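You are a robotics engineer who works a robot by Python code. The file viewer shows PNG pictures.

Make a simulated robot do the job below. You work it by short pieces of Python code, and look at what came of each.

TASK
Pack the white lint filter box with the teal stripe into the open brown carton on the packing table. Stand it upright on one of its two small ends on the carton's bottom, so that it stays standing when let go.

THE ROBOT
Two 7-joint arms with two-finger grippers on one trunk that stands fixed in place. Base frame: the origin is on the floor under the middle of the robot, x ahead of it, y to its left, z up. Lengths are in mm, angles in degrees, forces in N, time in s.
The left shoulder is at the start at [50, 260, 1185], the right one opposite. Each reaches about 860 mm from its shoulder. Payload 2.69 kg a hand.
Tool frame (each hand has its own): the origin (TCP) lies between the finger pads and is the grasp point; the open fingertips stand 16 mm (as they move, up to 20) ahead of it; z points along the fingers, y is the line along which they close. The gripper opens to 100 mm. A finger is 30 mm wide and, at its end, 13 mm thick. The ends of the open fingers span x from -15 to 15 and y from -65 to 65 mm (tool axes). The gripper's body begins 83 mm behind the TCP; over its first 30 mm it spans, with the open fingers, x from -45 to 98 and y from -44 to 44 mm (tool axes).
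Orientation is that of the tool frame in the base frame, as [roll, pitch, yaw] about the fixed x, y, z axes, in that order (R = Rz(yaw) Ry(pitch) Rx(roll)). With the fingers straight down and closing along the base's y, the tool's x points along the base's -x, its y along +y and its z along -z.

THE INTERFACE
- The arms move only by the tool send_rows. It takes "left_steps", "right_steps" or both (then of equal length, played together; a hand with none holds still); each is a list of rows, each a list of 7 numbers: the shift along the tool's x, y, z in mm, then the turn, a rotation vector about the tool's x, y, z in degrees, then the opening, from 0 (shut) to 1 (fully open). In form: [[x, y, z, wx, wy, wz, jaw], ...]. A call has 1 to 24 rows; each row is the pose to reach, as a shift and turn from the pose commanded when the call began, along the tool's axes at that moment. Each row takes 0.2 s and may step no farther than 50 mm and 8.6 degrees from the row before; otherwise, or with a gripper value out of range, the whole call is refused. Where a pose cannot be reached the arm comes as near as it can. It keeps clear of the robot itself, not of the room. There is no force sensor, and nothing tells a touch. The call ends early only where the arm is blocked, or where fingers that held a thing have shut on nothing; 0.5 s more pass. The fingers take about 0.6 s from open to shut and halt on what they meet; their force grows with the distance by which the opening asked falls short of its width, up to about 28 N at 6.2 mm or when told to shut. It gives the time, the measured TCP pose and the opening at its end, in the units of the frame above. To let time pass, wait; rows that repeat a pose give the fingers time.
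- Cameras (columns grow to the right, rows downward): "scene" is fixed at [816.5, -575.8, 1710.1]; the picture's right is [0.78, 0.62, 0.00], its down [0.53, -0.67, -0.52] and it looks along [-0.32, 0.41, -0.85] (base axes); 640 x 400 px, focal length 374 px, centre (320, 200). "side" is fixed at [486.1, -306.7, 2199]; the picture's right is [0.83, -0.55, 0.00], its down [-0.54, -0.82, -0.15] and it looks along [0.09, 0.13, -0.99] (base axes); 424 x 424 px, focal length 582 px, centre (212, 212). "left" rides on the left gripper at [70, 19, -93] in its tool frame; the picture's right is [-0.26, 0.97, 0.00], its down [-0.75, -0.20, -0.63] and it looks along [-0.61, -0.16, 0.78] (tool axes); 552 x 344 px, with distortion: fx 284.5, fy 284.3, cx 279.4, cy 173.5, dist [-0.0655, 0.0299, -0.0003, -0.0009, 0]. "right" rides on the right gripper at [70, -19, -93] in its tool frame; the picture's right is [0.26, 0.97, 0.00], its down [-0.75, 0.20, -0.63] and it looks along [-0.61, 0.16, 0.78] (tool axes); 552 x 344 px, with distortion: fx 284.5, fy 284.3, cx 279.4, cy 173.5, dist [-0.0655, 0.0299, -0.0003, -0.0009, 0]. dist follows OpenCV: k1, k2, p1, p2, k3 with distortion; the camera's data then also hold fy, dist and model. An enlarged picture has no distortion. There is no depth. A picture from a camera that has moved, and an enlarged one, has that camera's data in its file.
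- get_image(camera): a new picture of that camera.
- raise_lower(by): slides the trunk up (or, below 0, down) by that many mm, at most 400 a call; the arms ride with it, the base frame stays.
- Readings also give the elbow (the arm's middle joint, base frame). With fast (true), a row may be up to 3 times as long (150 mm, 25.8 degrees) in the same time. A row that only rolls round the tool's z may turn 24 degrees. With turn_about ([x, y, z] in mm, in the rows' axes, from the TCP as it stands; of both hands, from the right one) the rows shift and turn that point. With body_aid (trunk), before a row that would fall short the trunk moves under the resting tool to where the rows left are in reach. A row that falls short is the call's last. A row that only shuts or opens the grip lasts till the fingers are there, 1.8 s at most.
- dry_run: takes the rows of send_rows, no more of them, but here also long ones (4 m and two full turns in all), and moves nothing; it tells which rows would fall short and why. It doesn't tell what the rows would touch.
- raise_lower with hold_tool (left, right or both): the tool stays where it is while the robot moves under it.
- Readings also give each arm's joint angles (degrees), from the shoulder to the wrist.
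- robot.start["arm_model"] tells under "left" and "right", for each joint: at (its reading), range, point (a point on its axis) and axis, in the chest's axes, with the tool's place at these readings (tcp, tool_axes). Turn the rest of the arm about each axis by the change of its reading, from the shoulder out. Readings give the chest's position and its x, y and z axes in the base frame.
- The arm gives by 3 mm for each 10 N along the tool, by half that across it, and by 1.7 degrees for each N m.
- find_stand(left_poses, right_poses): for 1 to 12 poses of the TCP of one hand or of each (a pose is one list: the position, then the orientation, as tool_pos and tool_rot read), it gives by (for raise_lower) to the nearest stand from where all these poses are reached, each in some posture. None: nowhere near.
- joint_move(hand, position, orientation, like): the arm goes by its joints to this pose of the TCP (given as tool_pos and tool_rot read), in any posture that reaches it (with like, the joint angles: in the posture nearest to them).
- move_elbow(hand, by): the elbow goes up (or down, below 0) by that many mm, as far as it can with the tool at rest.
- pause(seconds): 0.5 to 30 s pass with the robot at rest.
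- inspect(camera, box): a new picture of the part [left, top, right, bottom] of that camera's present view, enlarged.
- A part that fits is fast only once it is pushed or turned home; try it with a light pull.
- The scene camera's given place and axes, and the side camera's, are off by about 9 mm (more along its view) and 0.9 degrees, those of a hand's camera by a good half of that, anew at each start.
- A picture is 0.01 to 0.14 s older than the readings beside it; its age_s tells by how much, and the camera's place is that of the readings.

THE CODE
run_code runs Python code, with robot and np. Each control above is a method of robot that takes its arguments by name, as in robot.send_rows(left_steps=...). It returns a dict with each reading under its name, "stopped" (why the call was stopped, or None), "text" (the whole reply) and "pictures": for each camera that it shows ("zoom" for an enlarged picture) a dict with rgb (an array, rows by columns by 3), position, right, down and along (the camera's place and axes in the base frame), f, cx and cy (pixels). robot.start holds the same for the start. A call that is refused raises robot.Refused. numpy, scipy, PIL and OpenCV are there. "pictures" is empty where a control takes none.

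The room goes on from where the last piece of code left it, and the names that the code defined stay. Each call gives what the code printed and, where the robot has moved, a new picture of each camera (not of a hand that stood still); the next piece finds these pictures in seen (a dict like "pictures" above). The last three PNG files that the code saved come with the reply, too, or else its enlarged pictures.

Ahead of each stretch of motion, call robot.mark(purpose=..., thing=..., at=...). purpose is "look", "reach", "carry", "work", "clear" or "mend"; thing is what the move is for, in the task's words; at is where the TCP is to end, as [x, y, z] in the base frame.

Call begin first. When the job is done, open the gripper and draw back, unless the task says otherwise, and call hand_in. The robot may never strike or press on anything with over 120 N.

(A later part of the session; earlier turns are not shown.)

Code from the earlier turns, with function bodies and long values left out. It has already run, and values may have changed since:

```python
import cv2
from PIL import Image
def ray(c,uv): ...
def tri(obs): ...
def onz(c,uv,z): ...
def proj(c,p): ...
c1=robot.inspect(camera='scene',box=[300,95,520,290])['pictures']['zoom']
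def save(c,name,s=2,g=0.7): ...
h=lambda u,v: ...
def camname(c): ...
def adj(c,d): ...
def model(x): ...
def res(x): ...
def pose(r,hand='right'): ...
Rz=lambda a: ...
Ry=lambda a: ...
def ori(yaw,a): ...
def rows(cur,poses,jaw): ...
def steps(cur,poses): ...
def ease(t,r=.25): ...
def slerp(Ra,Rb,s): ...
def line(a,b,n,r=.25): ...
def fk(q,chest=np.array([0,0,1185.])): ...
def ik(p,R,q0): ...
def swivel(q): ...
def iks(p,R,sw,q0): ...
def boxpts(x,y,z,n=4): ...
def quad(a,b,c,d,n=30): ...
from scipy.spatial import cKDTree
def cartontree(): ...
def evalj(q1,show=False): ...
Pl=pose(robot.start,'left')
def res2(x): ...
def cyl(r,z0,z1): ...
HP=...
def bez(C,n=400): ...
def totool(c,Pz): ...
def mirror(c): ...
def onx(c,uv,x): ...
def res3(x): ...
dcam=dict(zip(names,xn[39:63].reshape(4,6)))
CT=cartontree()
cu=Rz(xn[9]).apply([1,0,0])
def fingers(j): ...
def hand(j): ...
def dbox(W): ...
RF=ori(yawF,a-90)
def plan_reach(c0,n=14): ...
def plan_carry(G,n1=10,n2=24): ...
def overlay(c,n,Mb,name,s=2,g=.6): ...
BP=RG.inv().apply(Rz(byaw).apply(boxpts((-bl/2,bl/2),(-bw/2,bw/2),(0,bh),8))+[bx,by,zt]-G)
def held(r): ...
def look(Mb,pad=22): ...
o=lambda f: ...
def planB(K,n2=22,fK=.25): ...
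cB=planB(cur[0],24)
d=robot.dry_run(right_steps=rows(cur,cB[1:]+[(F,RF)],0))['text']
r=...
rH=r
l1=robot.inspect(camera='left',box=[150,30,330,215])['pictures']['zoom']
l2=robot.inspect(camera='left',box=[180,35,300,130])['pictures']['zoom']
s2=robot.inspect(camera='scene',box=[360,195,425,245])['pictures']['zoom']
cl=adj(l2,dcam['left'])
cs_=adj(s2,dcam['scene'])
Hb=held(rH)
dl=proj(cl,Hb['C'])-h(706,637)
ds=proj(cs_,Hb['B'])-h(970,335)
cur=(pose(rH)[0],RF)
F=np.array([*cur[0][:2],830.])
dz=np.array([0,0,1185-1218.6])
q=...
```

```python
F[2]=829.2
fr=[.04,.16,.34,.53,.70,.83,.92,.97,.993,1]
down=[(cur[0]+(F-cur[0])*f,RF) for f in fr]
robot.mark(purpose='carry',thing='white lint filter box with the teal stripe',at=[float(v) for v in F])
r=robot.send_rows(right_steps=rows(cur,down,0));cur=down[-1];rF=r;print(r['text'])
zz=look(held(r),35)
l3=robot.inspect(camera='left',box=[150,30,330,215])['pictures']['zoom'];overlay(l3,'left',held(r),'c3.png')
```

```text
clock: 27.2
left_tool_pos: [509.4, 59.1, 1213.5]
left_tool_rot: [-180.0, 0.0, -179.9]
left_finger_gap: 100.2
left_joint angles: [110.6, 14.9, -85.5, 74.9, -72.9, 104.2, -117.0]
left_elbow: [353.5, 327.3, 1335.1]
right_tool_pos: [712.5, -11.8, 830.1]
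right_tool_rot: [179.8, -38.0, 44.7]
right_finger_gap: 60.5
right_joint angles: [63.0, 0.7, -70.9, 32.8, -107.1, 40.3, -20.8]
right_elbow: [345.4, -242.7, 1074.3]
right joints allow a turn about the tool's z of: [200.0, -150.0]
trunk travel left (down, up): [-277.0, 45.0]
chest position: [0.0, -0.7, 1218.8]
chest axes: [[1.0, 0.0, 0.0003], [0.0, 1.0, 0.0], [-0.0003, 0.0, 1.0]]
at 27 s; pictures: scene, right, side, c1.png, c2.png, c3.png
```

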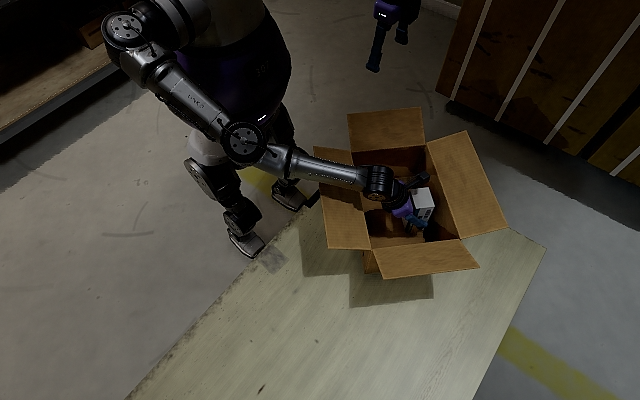

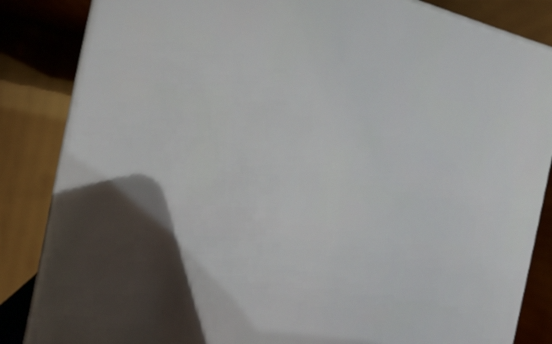

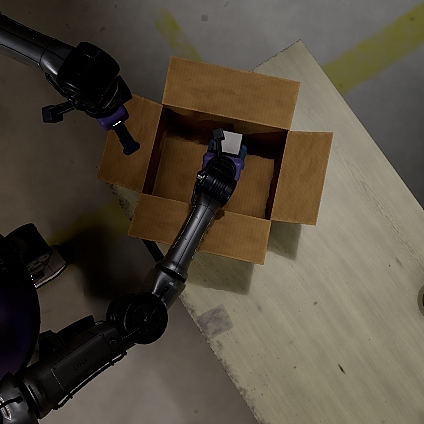

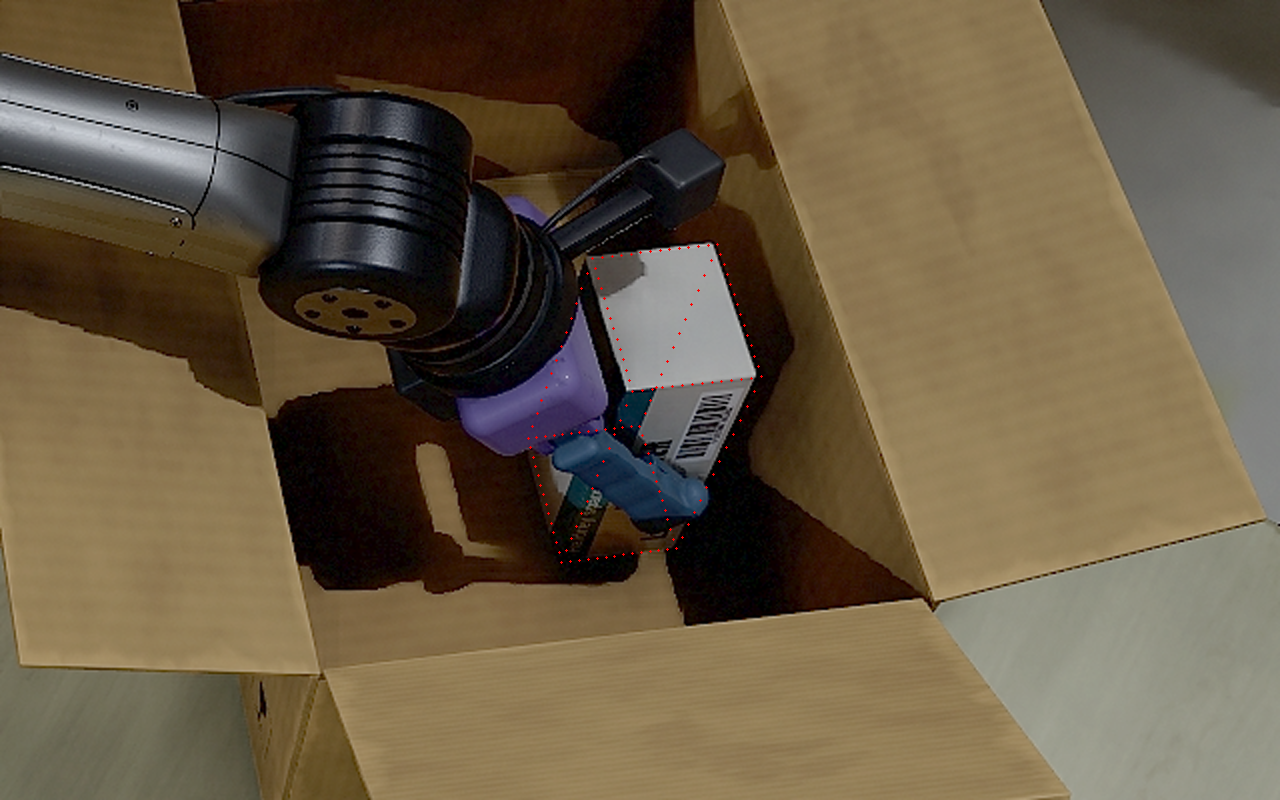

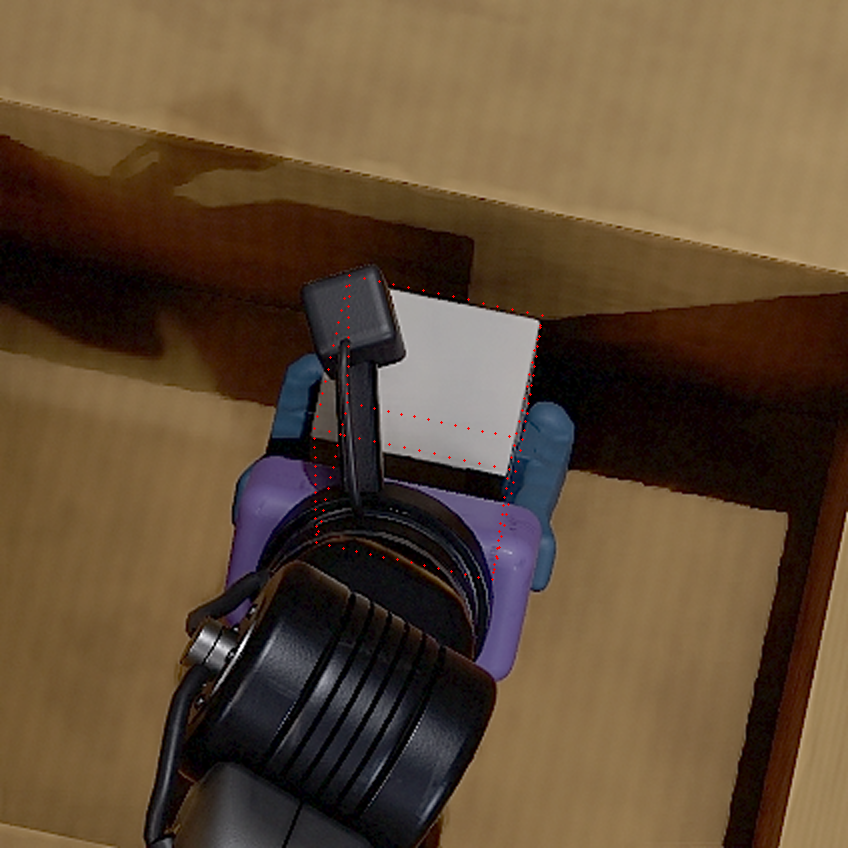

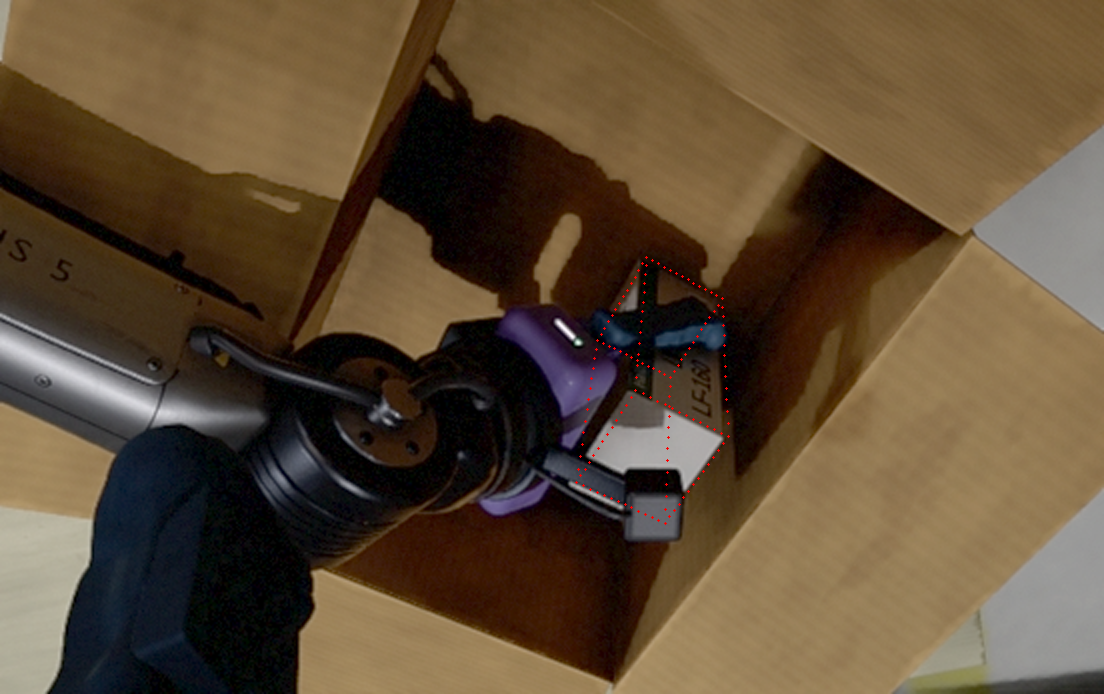

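```python
seenF=dict(seen);Bfin=held(rF)
OUT=F+[0,0,240]-95*cu
robot.mark(purpose='clear',thing='white lint filter box with the teal stripe',at=[float(v) for v in OUT])
r=robot.send_rows(right_steps=[[0,0,0,0,0,0,.7],[0,0,0,0,0,0,1]]);print(r['text'])
zz=look(Bfin,35)
cv,_=bez([F,F+[0,0,130]-30*cu,OUT]);n=11
out=[(cv(ease((i+1)/n,.35)),RF) for i in range(n)]
BTree=cKDTree(pose(rF)[1].apply(BP)+pose(rF)[0]);LT=cKDTree(Pl[1].apply(HP*[1,-1,1])+pose(r,'left')[0])
for p,R in out:
    W=R.apply(hand(1))+p;print(p,[round(T.query(W)[0].min()) for T in (CT,BTree,LT)])
print(robot.dry_run(right_steps=rows(cur,out,1))['text'])
```

```text
clock: 28.6
left_tool_pos: [509.7, 59.2, 1213.4]
left_tool_rot: [-180.0, 0.0, -179.9]
left_finger_gap: 100.2
left_joint angles: [110.6, 14.9, -85.5, 74.9, -72.9, 104.2, -117.0]
left_elbow: [352.3, 326.9, 1334.6]
right_tool_pos: [712.3, -11.8, 829.0]
right_tool_rot: [180.0, -38.0, 44.7]
right_finger_gap: 100.1
right_joint angles: [62.9, 0.6, -70.8, 32.5, -107.0, 40.3, -21.0]
right_elbow: [350.5, -241.1, 1076.0]
right joints allow a turn about the tool's z of: [200.0, -150.0]
trunk travel left (down, up): [-277.0, 45.0]
chest position: [0.3, -0.7, 1218.7]
chest axes: [[1.0, 0.0, 0.0], [0.0, 1.0, 0.0], [0.0, 0.0, 1.0]]
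[711.1 -12.7 833.8] [19, 12, 166]
[708.8 -15.  847.5] [26, 11, 155]
[704.4 -19.3 870.2] [41, 12, 138]
[697.7 -25.9 901.7] [51, 13, 118]
[689.3 -34.2 935.9] [65, 25, 103]
[679.9 -43.6 969.7] [74, 54, 98]
[ 669.4  -53.9 1002.8] [93, 89, 93]
[ 659.   -64.2 1032.2] [116, 121, 91]
[ 651.   -72.1 1052.9] [133, 144, 92]
[ 646.   -77.  1065.1] [143, 158, 95]
[ 644.3  -78.7 1069.2] [146, 163, 95]
every row is in reach
at 29 s; pictures: scene, right, side, c1.png, c2.png
```

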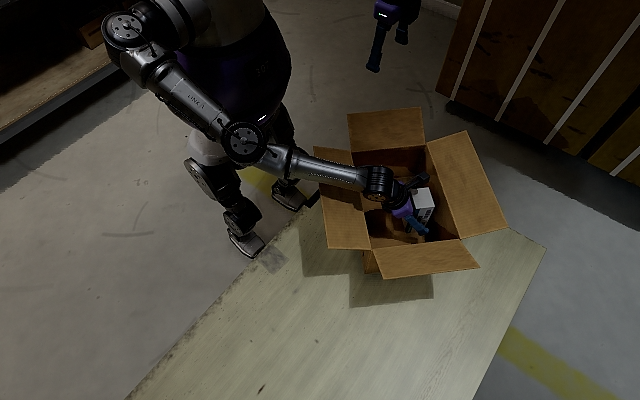

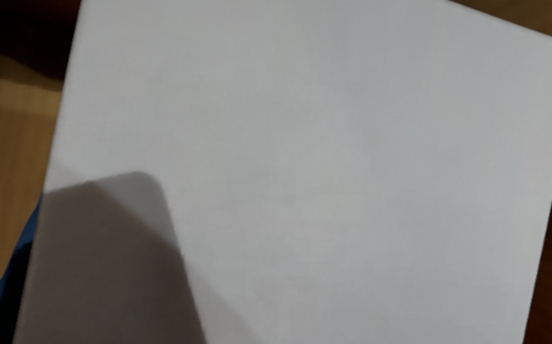

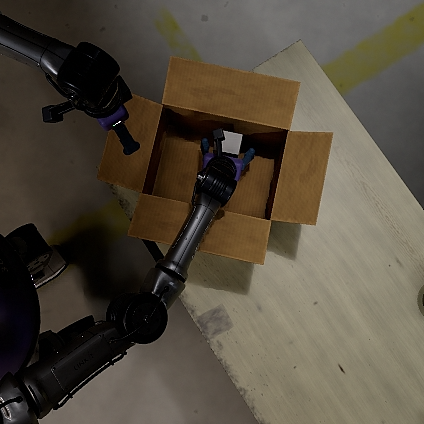

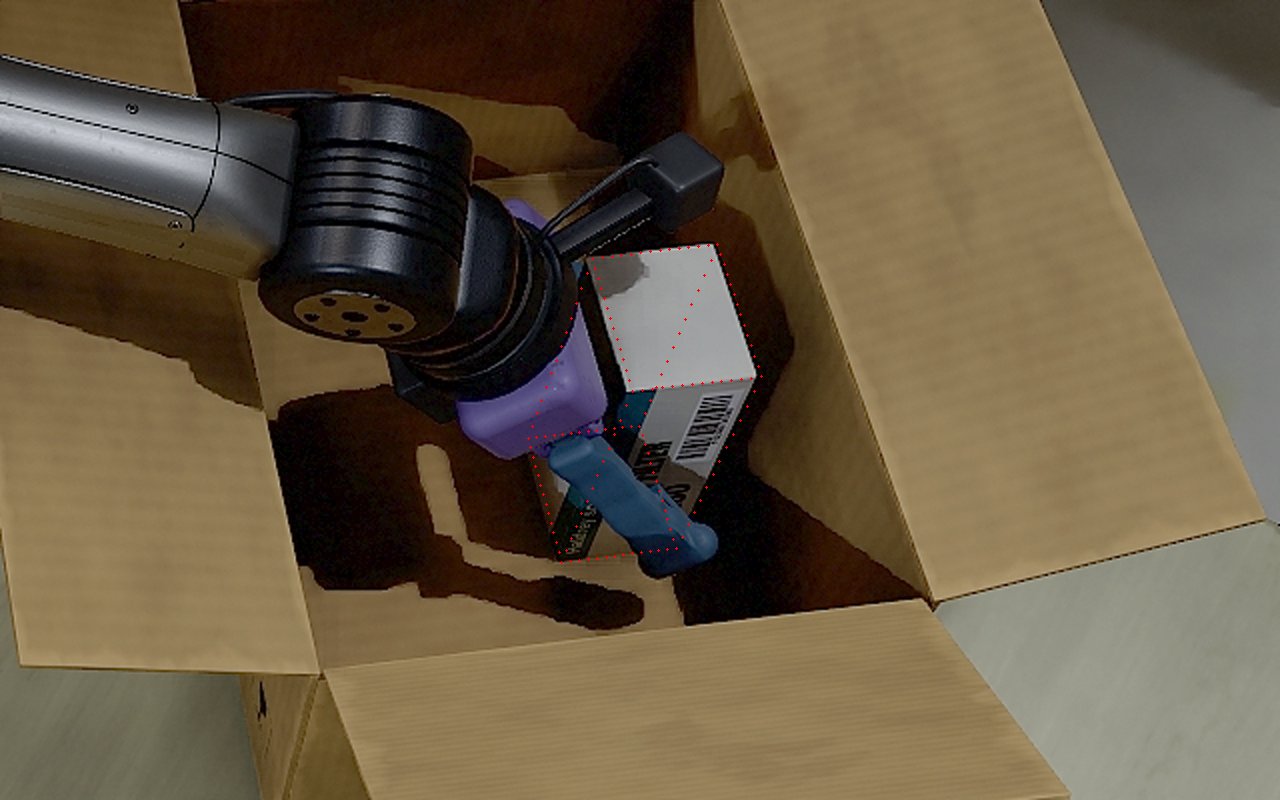

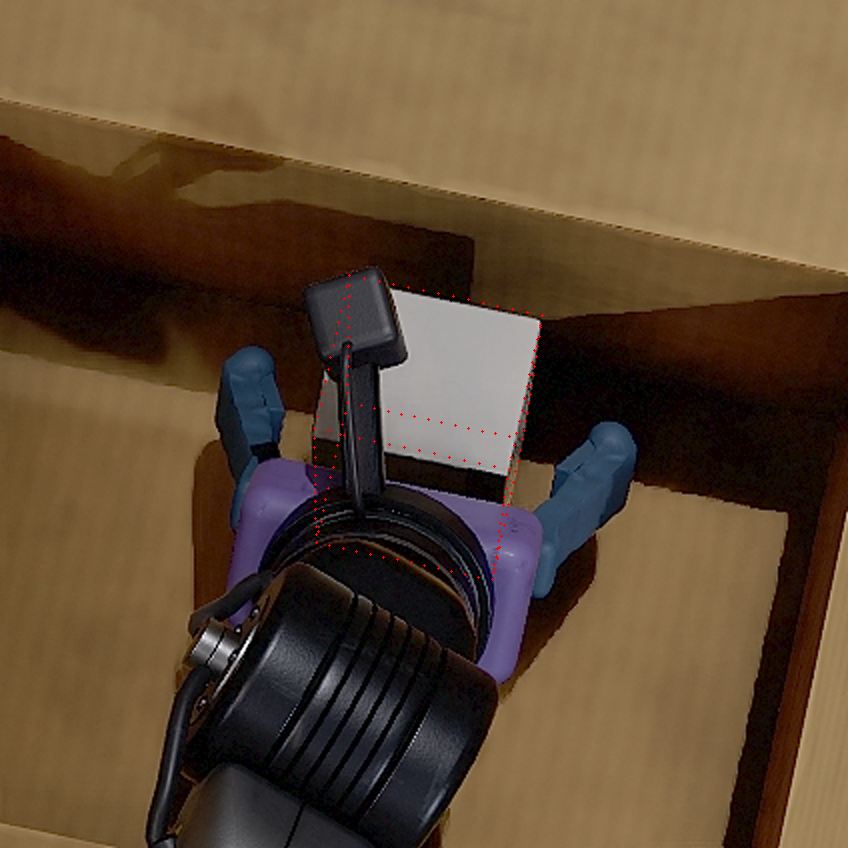

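```python
r=robot.send_rows(right_steps=rows(cur,out,1));cur=out[-1];print(r['text'])
zz=look(Bfin,45)
e1=robot.inspect(camera='scene',box=[300,95,520,290])['pictures']['zoom']
Image.fromarray(cv2.resize(np.clip(3*np.abs(e1['rgb'].astype(int)-c1['rgb']),0,255).astype(np.uint8),None,fx=1.5,fy=1.5)).save('c3.png')
```

```text
clock: 31.2
left_tool_pos: [509.6, 59.1, 1213.7]
left_tool_rot: [-180.0, 0.0, -179.9]
left_finger_gap: 100.2
left_joint angles: [110.4, 15.0, -85.6, 75.1, -73.0, 104.0, -116.9]
left_elbow: [353.3, 324.2, 1335.4]
right_tool_pos: [643.5, -80.5, 1069.4]
right_tool_rot: [179.9, -38.0, 44.8]
right_finger_gap: 100.1
right_joint angles: [75.5, 27.7, -66.0, 83.4, -109.5, 67.3, 6.7]
right_elbow: [342.8, -397.9, 1154.9]
right joints allow a turn about the tool's z of: [200.0, -180.0]
trunk travel left (down, up): [-277.0, 45.0]
chest position: [1.3, 0.7, 1218.6]
chest axes: [[1.0, 0.0, 0.0001], [0.0, 1.0, 0.0], [-0.0001, 0.0, 1.0]]
at 31 s; pictures: scene, right, side, c1.png, c2.png, c3.png
```

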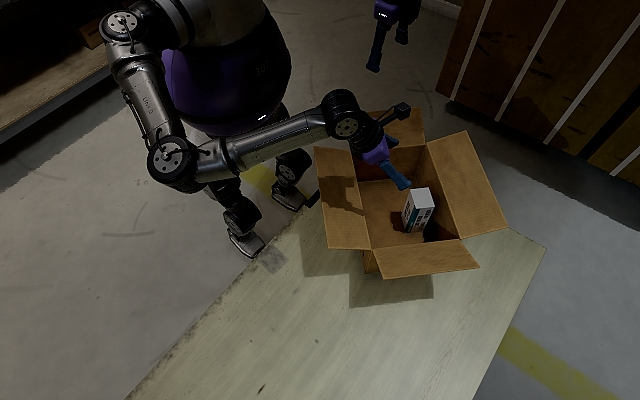

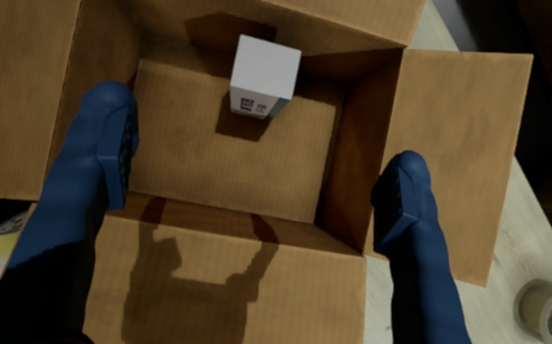

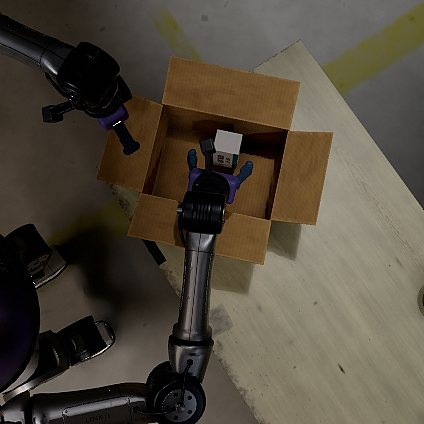

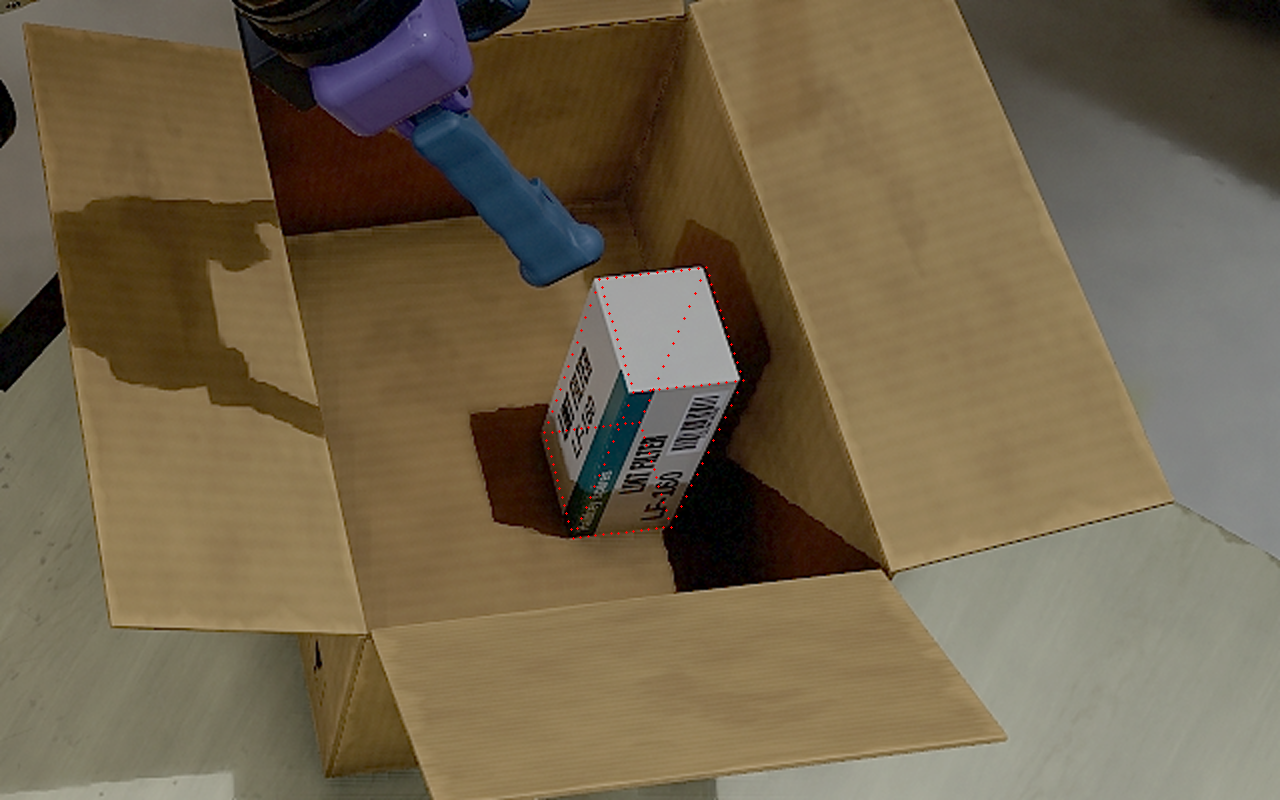

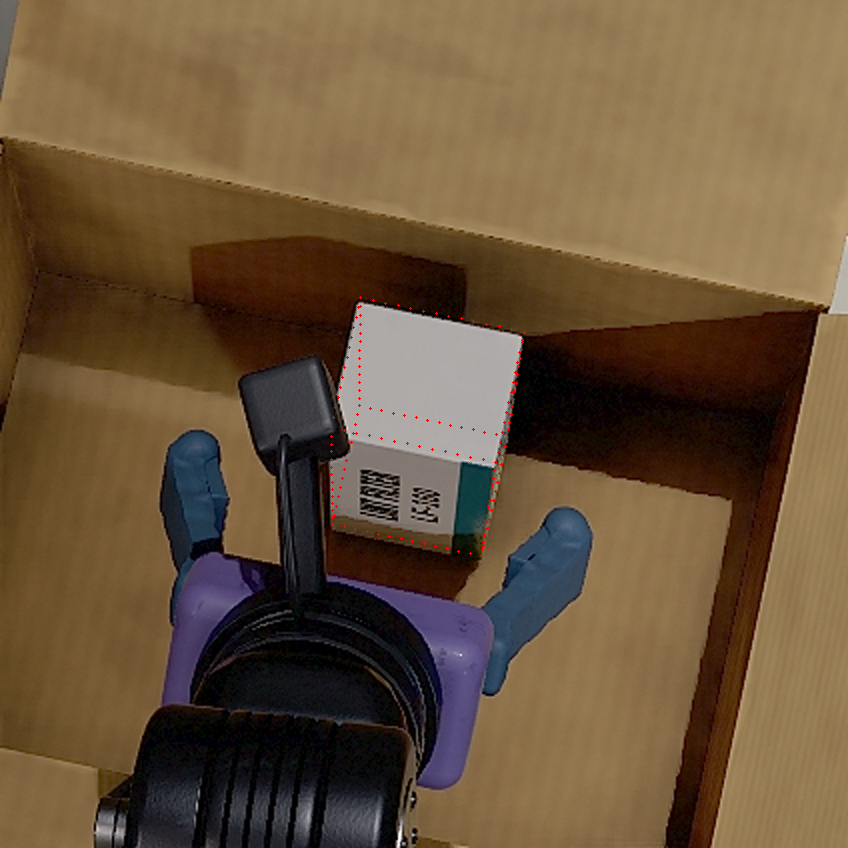

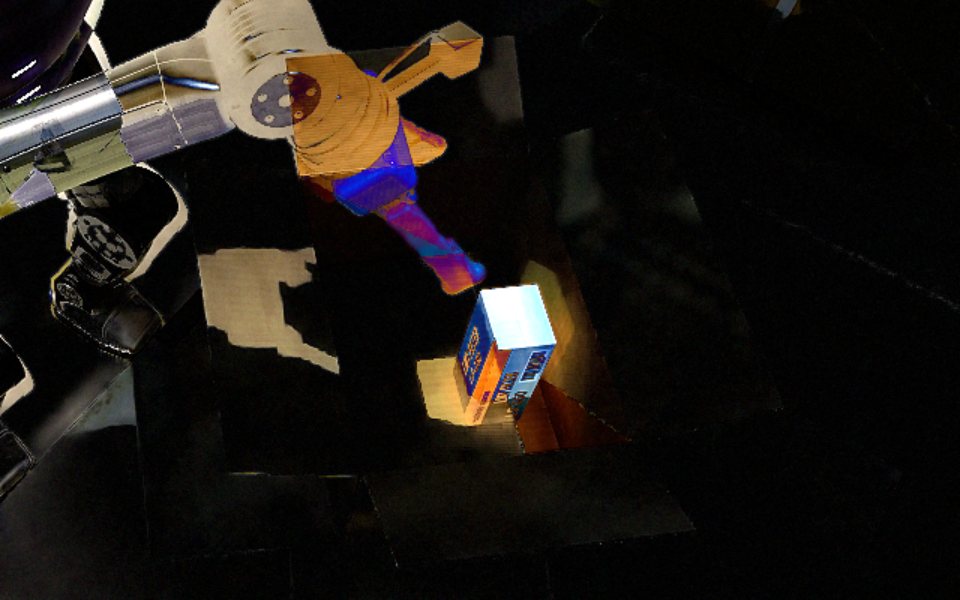

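Request:
hand_in()

```text
Handed in.
```

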